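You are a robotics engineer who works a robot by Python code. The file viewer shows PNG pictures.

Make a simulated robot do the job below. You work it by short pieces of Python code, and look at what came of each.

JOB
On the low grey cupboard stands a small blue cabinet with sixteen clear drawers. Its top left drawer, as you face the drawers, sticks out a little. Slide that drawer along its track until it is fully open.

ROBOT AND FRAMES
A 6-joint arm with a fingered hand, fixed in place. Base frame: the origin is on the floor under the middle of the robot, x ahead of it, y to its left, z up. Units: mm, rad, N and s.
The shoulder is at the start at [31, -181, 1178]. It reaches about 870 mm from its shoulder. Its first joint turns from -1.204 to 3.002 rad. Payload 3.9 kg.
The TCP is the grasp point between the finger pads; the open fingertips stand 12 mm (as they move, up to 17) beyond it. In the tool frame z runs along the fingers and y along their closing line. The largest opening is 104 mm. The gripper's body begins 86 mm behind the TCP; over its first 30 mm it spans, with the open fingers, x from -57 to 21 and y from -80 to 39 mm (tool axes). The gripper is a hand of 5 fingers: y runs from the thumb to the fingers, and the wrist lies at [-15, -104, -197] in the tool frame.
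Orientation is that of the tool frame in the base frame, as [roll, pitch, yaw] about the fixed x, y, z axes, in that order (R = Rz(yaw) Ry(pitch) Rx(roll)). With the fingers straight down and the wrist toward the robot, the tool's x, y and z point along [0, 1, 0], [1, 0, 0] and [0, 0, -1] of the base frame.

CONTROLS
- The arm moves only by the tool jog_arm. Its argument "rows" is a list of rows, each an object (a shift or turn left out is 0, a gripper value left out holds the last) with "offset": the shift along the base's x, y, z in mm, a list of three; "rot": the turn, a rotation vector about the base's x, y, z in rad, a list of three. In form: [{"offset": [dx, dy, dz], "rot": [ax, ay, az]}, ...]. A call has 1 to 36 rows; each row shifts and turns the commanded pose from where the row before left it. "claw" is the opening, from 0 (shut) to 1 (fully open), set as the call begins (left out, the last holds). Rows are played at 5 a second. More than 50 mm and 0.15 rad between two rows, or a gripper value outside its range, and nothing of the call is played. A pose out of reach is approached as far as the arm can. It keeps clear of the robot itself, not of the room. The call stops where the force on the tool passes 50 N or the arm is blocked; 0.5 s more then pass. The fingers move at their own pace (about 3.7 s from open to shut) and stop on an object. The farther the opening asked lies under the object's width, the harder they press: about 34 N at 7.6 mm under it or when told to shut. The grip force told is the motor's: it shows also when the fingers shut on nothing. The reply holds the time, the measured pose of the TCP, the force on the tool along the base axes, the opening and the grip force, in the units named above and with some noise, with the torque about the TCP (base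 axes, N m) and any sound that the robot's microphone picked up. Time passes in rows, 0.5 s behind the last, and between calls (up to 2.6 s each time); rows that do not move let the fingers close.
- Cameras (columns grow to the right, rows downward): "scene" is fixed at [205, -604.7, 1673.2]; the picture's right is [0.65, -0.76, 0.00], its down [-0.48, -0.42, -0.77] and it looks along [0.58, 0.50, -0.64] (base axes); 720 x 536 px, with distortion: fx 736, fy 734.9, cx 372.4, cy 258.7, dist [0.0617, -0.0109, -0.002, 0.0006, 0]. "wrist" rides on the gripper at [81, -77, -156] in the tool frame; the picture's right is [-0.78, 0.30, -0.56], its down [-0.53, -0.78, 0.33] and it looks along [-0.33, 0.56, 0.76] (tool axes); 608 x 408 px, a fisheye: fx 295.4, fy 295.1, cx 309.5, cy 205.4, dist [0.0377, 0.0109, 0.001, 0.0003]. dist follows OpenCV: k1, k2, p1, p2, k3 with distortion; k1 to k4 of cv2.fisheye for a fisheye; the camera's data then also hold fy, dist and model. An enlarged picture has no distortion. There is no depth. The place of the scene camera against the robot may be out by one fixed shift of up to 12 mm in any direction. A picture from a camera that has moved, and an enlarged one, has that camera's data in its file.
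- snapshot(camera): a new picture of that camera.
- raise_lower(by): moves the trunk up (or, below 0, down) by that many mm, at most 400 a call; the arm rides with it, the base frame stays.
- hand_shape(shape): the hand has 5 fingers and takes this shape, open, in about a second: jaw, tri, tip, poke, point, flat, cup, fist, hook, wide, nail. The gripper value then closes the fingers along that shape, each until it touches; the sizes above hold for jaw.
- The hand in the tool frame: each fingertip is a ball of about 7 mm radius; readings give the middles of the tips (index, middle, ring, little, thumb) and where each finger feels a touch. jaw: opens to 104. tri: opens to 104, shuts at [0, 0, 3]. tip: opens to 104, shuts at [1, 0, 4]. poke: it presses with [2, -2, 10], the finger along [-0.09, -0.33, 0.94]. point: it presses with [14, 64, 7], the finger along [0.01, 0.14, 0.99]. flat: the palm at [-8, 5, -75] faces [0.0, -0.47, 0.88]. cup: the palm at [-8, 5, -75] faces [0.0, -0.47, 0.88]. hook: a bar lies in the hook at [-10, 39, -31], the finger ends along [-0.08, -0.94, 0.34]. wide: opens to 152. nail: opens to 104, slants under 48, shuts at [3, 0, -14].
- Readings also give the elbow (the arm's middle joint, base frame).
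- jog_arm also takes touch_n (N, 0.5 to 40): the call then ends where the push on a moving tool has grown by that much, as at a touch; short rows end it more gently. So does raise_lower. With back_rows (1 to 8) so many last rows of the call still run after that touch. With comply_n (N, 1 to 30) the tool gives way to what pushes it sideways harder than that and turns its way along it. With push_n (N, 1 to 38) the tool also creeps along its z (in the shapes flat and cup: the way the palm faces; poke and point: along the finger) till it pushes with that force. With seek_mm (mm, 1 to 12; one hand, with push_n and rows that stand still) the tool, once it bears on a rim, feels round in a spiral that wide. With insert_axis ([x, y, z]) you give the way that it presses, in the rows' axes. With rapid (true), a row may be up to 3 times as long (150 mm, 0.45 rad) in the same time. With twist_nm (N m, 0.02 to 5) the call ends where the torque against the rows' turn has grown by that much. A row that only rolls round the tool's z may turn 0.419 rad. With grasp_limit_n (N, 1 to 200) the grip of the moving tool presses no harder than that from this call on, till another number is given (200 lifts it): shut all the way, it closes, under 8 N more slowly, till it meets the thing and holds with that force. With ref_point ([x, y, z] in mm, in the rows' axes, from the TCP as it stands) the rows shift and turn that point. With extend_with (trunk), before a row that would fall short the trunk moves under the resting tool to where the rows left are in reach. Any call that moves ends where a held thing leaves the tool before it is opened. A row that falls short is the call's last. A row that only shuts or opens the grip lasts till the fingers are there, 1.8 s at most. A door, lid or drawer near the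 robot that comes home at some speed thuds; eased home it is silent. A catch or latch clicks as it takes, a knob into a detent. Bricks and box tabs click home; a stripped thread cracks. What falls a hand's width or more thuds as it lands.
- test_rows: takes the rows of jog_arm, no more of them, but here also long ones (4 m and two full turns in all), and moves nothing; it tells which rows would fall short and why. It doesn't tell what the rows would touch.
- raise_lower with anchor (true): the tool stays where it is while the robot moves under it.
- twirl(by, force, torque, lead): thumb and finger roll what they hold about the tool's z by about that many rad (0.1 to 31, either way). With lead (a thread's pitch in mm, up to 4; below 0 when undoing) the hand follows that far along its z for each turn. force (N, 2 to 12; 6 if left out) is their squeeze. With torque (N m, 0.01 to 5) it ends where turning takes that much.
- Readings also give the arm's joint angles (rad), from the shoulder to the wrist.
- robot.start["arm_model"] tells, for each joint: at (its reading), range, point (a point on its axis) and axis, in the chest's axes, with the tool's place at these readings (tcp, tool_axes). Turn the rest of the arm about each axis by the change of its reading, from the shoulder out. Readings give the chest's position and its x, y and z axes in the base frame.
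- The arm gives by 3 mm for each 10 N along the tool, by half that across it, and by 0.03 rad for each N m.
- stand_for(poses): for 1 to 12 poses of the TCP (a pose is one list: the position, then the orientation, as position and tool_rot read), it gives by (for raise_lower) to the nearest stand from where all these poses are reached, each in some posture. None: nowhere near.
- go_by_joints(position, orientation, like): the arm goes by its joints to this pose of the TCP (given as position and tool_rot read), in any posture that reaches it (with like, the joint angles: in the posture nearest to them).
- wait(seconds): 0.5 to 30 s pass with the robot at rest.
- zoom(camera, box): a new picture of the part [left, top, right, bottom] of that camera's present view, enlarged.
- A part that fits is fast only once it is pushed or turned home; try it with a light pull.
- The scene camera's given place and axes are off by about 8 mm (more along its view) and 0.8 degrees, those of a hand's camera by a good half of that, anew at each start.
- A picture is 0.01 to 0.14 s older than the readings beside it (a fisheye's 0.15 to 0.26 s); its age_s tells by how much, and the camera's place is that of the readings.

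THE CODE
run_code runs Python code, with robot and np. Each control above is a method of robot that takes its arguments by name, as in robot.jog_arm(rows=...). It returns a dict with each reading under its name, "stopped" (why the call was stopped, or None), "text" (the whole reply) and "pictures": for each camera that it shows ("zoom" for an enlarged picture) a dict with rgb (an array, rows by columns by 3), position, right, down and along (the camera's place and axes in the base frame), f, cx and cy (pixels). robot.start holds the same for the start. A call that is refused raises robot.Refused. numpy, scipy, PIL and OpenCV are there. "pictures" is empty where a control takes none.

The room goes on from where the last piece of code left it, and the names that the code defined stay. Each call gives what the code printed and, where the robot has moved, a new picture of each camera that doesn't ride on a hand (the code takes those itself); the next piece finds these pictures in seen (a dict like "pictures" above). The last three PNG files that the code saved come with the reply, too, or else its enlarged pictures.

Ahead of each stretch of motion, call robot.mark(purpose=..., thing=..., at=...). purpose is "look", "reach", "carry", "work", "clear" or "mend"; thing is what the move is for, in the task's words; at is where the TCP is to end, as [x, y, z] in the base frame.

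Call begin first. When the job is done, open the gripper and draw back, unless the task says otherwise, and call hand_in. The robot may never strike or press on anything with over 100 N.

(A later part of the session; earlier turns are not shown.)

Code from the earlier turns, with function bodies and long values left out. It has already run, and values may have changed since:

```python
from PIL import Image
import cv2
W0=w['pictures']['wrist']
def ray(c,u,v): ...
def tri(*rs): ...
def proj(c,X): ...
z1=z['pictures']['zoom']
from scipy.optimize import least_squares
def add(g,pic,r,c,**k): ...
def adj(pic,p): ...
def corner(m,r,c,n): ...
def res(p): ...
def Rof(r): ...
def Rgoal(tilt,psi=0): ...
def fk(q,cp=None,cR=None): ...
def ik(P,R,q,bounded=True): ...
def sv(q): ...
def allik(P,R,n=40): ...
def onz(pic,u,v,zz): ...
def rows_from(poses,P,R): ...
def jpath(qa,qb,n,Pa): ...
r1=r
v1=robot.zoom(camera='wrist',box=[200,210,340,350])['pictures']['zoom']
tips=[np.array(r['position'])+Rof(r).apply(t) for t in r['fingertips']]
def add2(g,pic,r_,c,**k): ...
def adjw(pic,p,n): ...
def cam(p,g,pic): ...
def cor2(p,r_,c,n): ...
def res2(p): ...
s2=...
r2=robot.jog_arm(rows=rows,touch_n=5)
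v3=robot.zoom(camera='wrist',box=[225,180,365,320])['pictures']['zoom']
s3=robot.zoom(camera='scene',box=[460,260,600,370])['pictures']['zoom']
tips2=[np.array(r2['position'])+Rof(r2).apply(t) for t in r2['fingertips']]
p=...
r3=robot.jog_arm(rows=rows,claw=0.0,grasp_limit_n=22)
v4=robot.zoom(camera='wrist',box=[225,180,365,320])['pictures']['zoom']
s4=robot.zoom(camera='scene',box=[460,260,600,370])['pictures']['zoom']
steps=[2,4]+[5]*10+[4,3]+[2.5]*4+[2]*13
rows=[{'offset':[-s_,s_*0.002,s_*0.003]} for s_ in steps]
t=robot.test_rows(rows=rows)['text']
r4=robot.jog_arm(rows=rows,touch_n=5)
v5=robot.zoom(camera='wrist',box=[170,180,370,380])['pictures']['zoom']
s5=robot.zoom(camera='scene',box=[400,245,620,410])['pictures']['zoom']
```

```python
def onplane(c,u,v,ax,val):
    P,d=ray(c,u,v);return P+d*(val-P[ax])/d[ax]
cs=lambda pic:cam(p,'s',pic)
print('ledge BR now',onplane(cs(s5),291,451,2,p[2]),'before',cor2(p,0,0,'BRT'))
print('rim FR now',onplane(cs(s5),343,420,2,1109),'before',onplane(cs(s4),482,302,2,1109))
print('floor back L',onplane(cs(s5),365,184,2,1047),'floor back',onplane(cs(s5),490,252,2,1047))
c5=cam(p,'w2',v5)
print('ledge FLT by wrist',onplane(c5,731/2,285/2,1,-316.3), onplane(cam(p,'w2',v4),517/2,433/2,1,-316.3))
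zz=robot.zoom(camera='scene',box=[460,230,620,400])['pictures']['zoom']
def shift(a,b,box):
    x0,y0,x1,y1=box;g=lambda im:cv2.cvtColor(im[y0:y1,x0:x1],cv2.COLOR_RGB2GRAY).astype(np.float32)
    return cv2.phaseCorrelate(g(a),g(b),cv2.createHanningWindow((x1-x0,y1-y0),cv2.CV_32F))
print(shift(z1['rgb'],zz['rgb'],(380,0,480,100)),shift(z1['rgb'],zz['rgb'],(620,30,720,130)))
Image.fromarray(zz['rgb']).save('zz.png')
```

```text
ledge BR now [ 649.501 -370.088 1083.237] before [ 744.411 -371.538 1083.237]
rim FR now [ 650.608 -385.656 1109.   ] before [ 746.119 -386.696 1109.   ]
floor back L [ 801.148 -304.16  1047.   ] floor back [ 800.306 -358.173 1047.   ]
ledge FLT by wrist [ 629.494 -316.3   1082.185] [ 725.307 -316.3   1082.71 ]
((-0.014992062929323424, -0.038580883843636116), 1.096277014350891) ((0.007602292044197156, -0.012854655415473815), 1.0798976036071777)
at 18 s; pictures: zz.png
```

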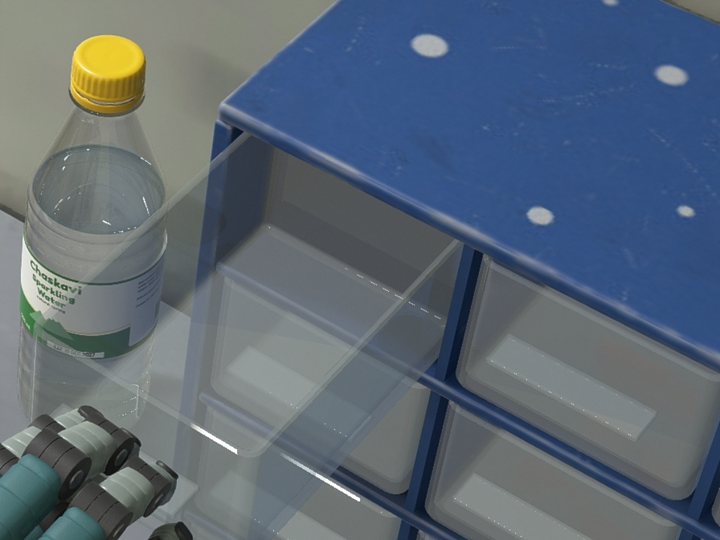

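```python
rows=[{'offset':[-1.2,0.02,0.02]}]*9
robot.mark(purpose='work',thing='top left drawer',at=[630,-335,1082.6])
r5=robot.jog_arm(rows=rows,touch_n=6)
print(r5['text'])
v6=robot.zoom(camera='wrist',box=[170,180,370,380])['pictures']['zoom']
print(v6['position'])
Image.fromarray(cv2.resize(v6['rgb'],(1216,1216),interpolation=cv2.INTER_CUBIC)).save('v6.png')
s6=robot.zoom(camera='scene',box=[400,245,620,410])['pictures']['zoom']
Image.fromarray(s6['rgb']).save('s6.png')
print('cabinet',shift(s5['rgb'],s6['rgb'],(600,130,690,210)),'drawer',shift(s5['rgb'],s6['rgb'],(280,380,380,430)),'hand',shift(s5['rgb'],s6['rgb'],(80,380,240,520)))
print(proj(cs(s6),[650,-385,1109]),proj(cs(s6),[649,-385,1109]))
```

```text
t: 19.0
position: [636.7, -335.2, 1082.6]
tool_rot: [1.496, 0.002, 1.569]
ft_force: [2.5, -0.8, 1.9]
ft_torque: [-0.04, -0.04, 0.01]
grip_width: 0.0
gripper_force: 21.6
shape: jaw
fingertips: [[4.6, 4.3, 3.9], [-10.2, 6.0, 4.7], [-27.8, 6.4, 1.3], [-43.0, 2.4, -12.0], [-0.8, -6.7, 0.9]]
touch: [[5.0, 0.3, 4.1], [-11.3, 1.3, 3.2], [-27.7, 1.7, -1.1], -, [-0.1, -1.6, 2.6]]
joint angles: [0.374, 0.318, 0.0, 1.658, 0.389, 0.347, -0.084]
elbow: [148.6, -283.0, 887.5]
joints allow a turn about the tool's z of: [0.0, -3.491]
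trunk travel left (down, up): [-285.0, 173.0]
chest position: [-7.7, -4.0, 1180.6]
chest axes: [[0.9967, 0.0, -0.0814], [0.0002, 1.0, 0.0027], [0.0814, -0.0027, 0.9967]]
stopped in row 4: the force on the tool changed by as much as was asked; the commanded pose now lies on the row's line, as far along as the tool got
[ 487.6 -253.   995.1]
cabinet ((-0.07278337727596806, -0.03576906644784117), 1.0274830362531875) drawer ((-0.06686049797706772, 0.06319051653752084), 1.0202796730041503) hand ((0.7251522347091424, 0.2169850647797773), 0.96058178436425)
[340.256 419.927] [338.438 421.852]
at 19 s; pictures: scene, v6.png, s6.png
```

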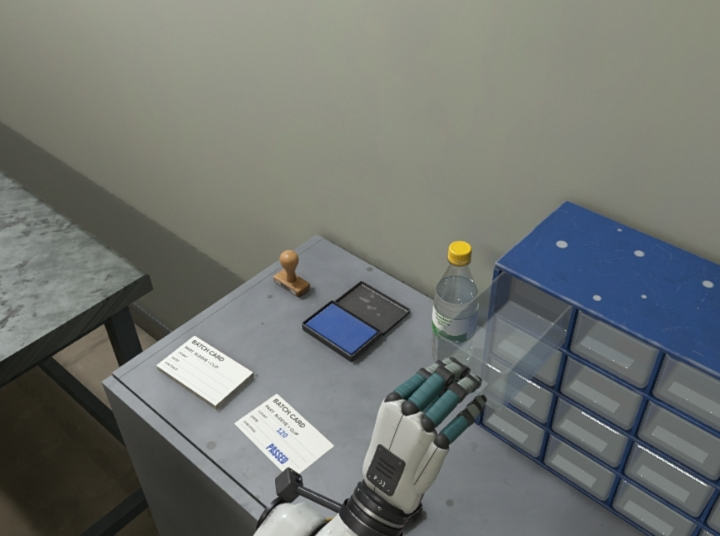

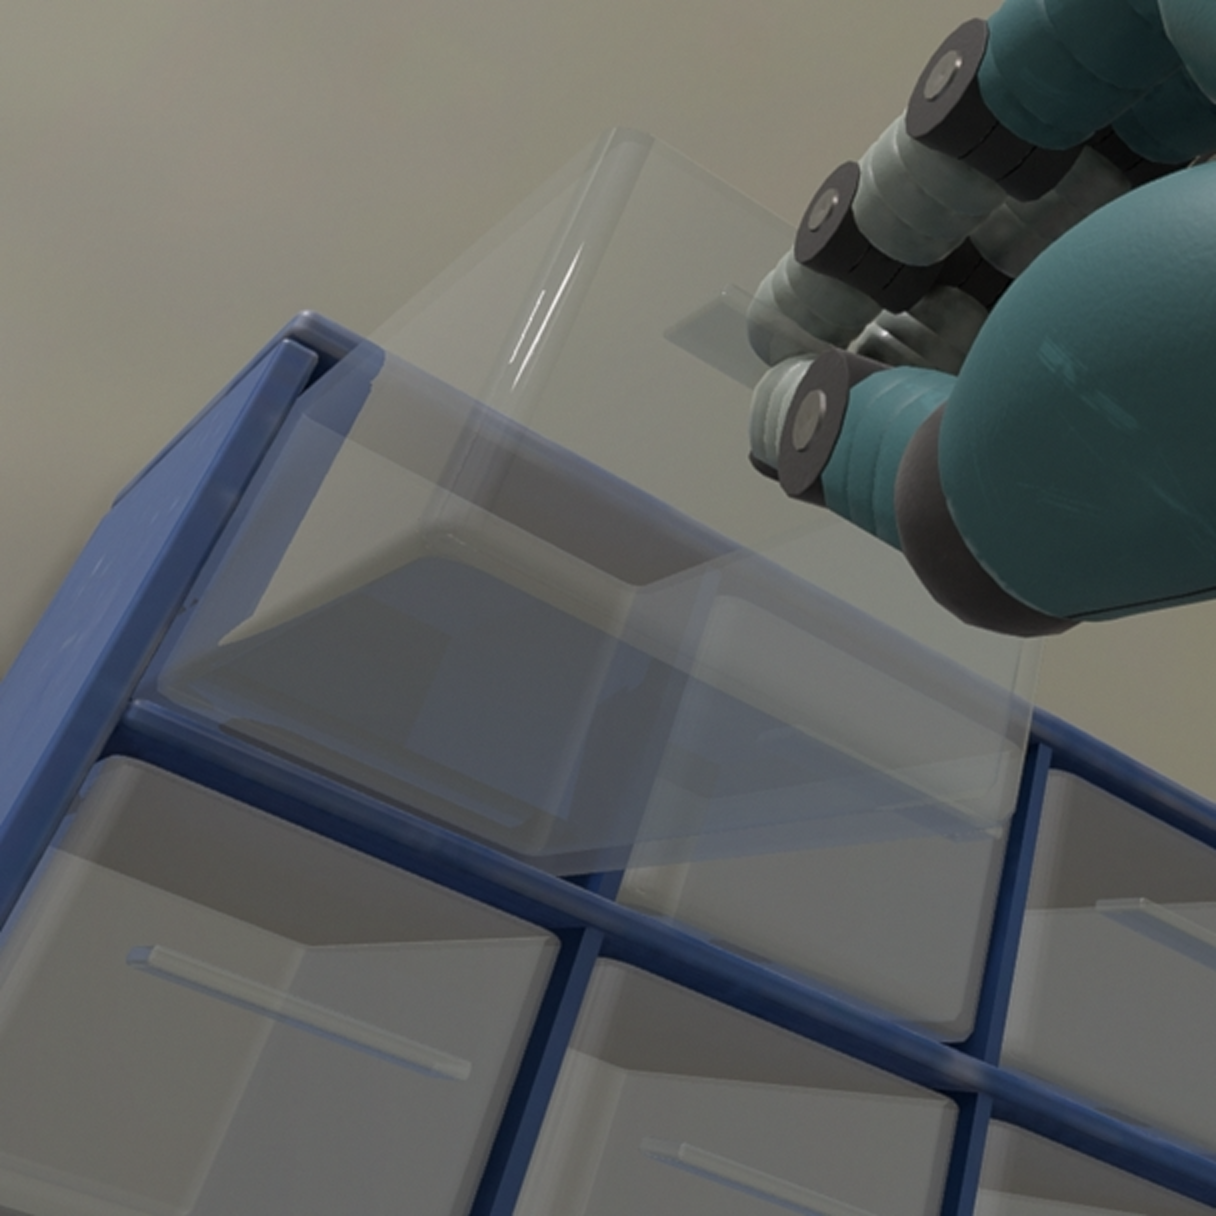

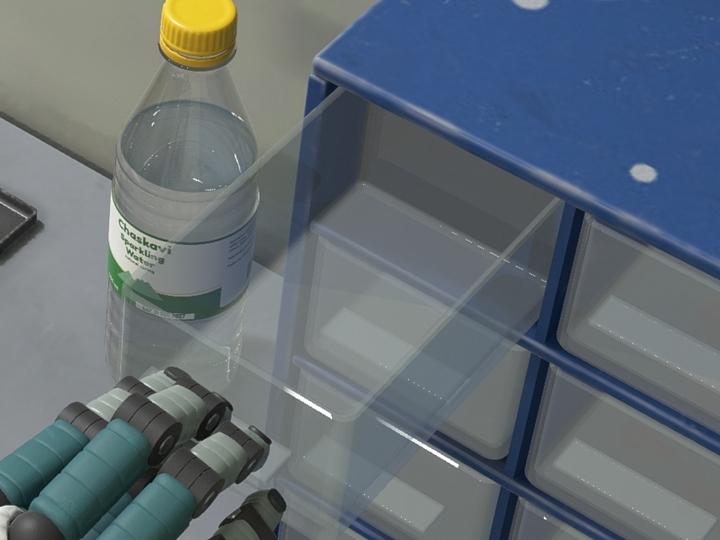

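```python
steps=[0,0,1.5,3,5,7,8,9,9,9,9,8,7,5,4,3,2,1]
tot=sum(steps)
rows=[{'offset':[-s_,0,-s_*0.1*(i>4)],'rot':[0,-s_/tot*0.06,0]} for i,s_ in enumerate(steps)]
t=robot.test_rows(rows=rows)['text'];print(tot,t)
assert t.startswith('every row')
end=np.array(r5['position'])+np.sum([x['offset'] for x in rows],axis=0)
robot.mark(purpose='clear',thing='top left drawer',at=end.tolist())
r6=robot.jog_arm(rows=rows,claw=1.0)
print(r6['text'])
W7=robot.snapshot(camera='wrist')['pictures']['wrist']
Image.fromarray(W7['rgb']).save('w7.png')
s7=robot.zoom(camera='scene',box=[400,245,620,410])['pictures']['zoom']
Image.fromarray(s7['rgb']).save('s7.png')
print('cabinet',shift(s5['rgb'],s7['rgb'],(600,130,690,210)),'drawer',shift(s5['rgb'],s7['rgb'],(280,380,380,430)))
```

```text
90.5 every row is in reach
fingertips at the last pose, as now bent (base frame): [[548.0, -330.0, 1079.0], [548.0, -346.0, 1080.0], [545.0, -363.0, 1080.0], [532.0, -378.0, 1074.0], [548.0, -335.0, 1068.0]]
t: 24.5
position: [543.9, -337.2, 1073.9]
tool_rot: [1.427, -0.003, 1.567]
ft_force: [0.1, 0.4, -0.3]
ft_torque: [-0.03, 0.01, 0.02]
grip_width: 101.6
gripper_force: 0.1
shape: jaw
fingertips: [[5.8, 58.8, 3.4], [-11.3, 58.3, 3.7], [-26.7, 60.9, 0.2], [-42.2, 54.6, -16.5], [0.0, -59.0, 1.9]]
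joint angles: [0.058, 0.487, 0.0, 1.988, 0.841, 0.476, -0.435]
elbow: [54.2, -336.5, 886.0]
joints allow a turn about the tool's z of: [1.92, -2.094]
trunk travel left (down, up): [-285.0, 173.0]
chest position: [-7.5, -3.5, 1179.4]
chest axes: [[0.9968, 0.0002, -0.0803], [0.0, 1.0, 0.003], [0.0803, -0.0029, 0.9968]]
cabinet ((0.0011169153837116141, 0.10157569949500811), 1.0220191849602593) drawer ((-0.02368622682411825, 0.00559023811744197), 1.0004330718040466)
at 24 s; pictures: scene, w7.png, s7.png
```

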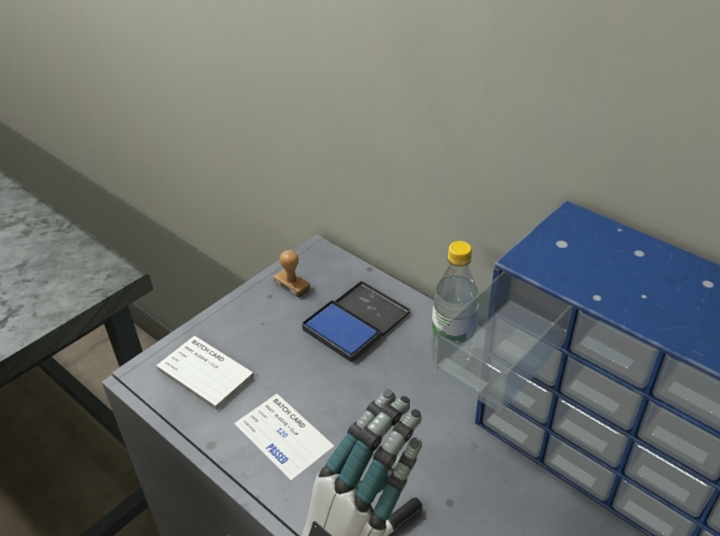

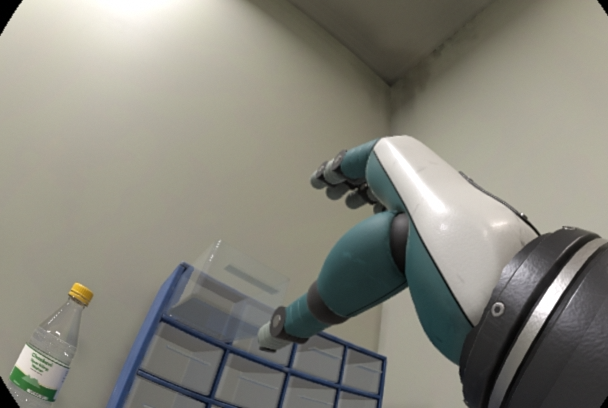

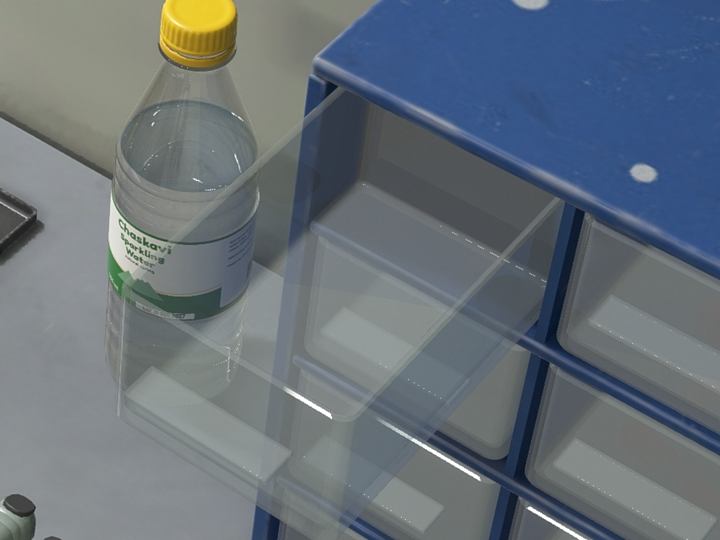

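Request:
hand_in()

```text
Handed in.
```

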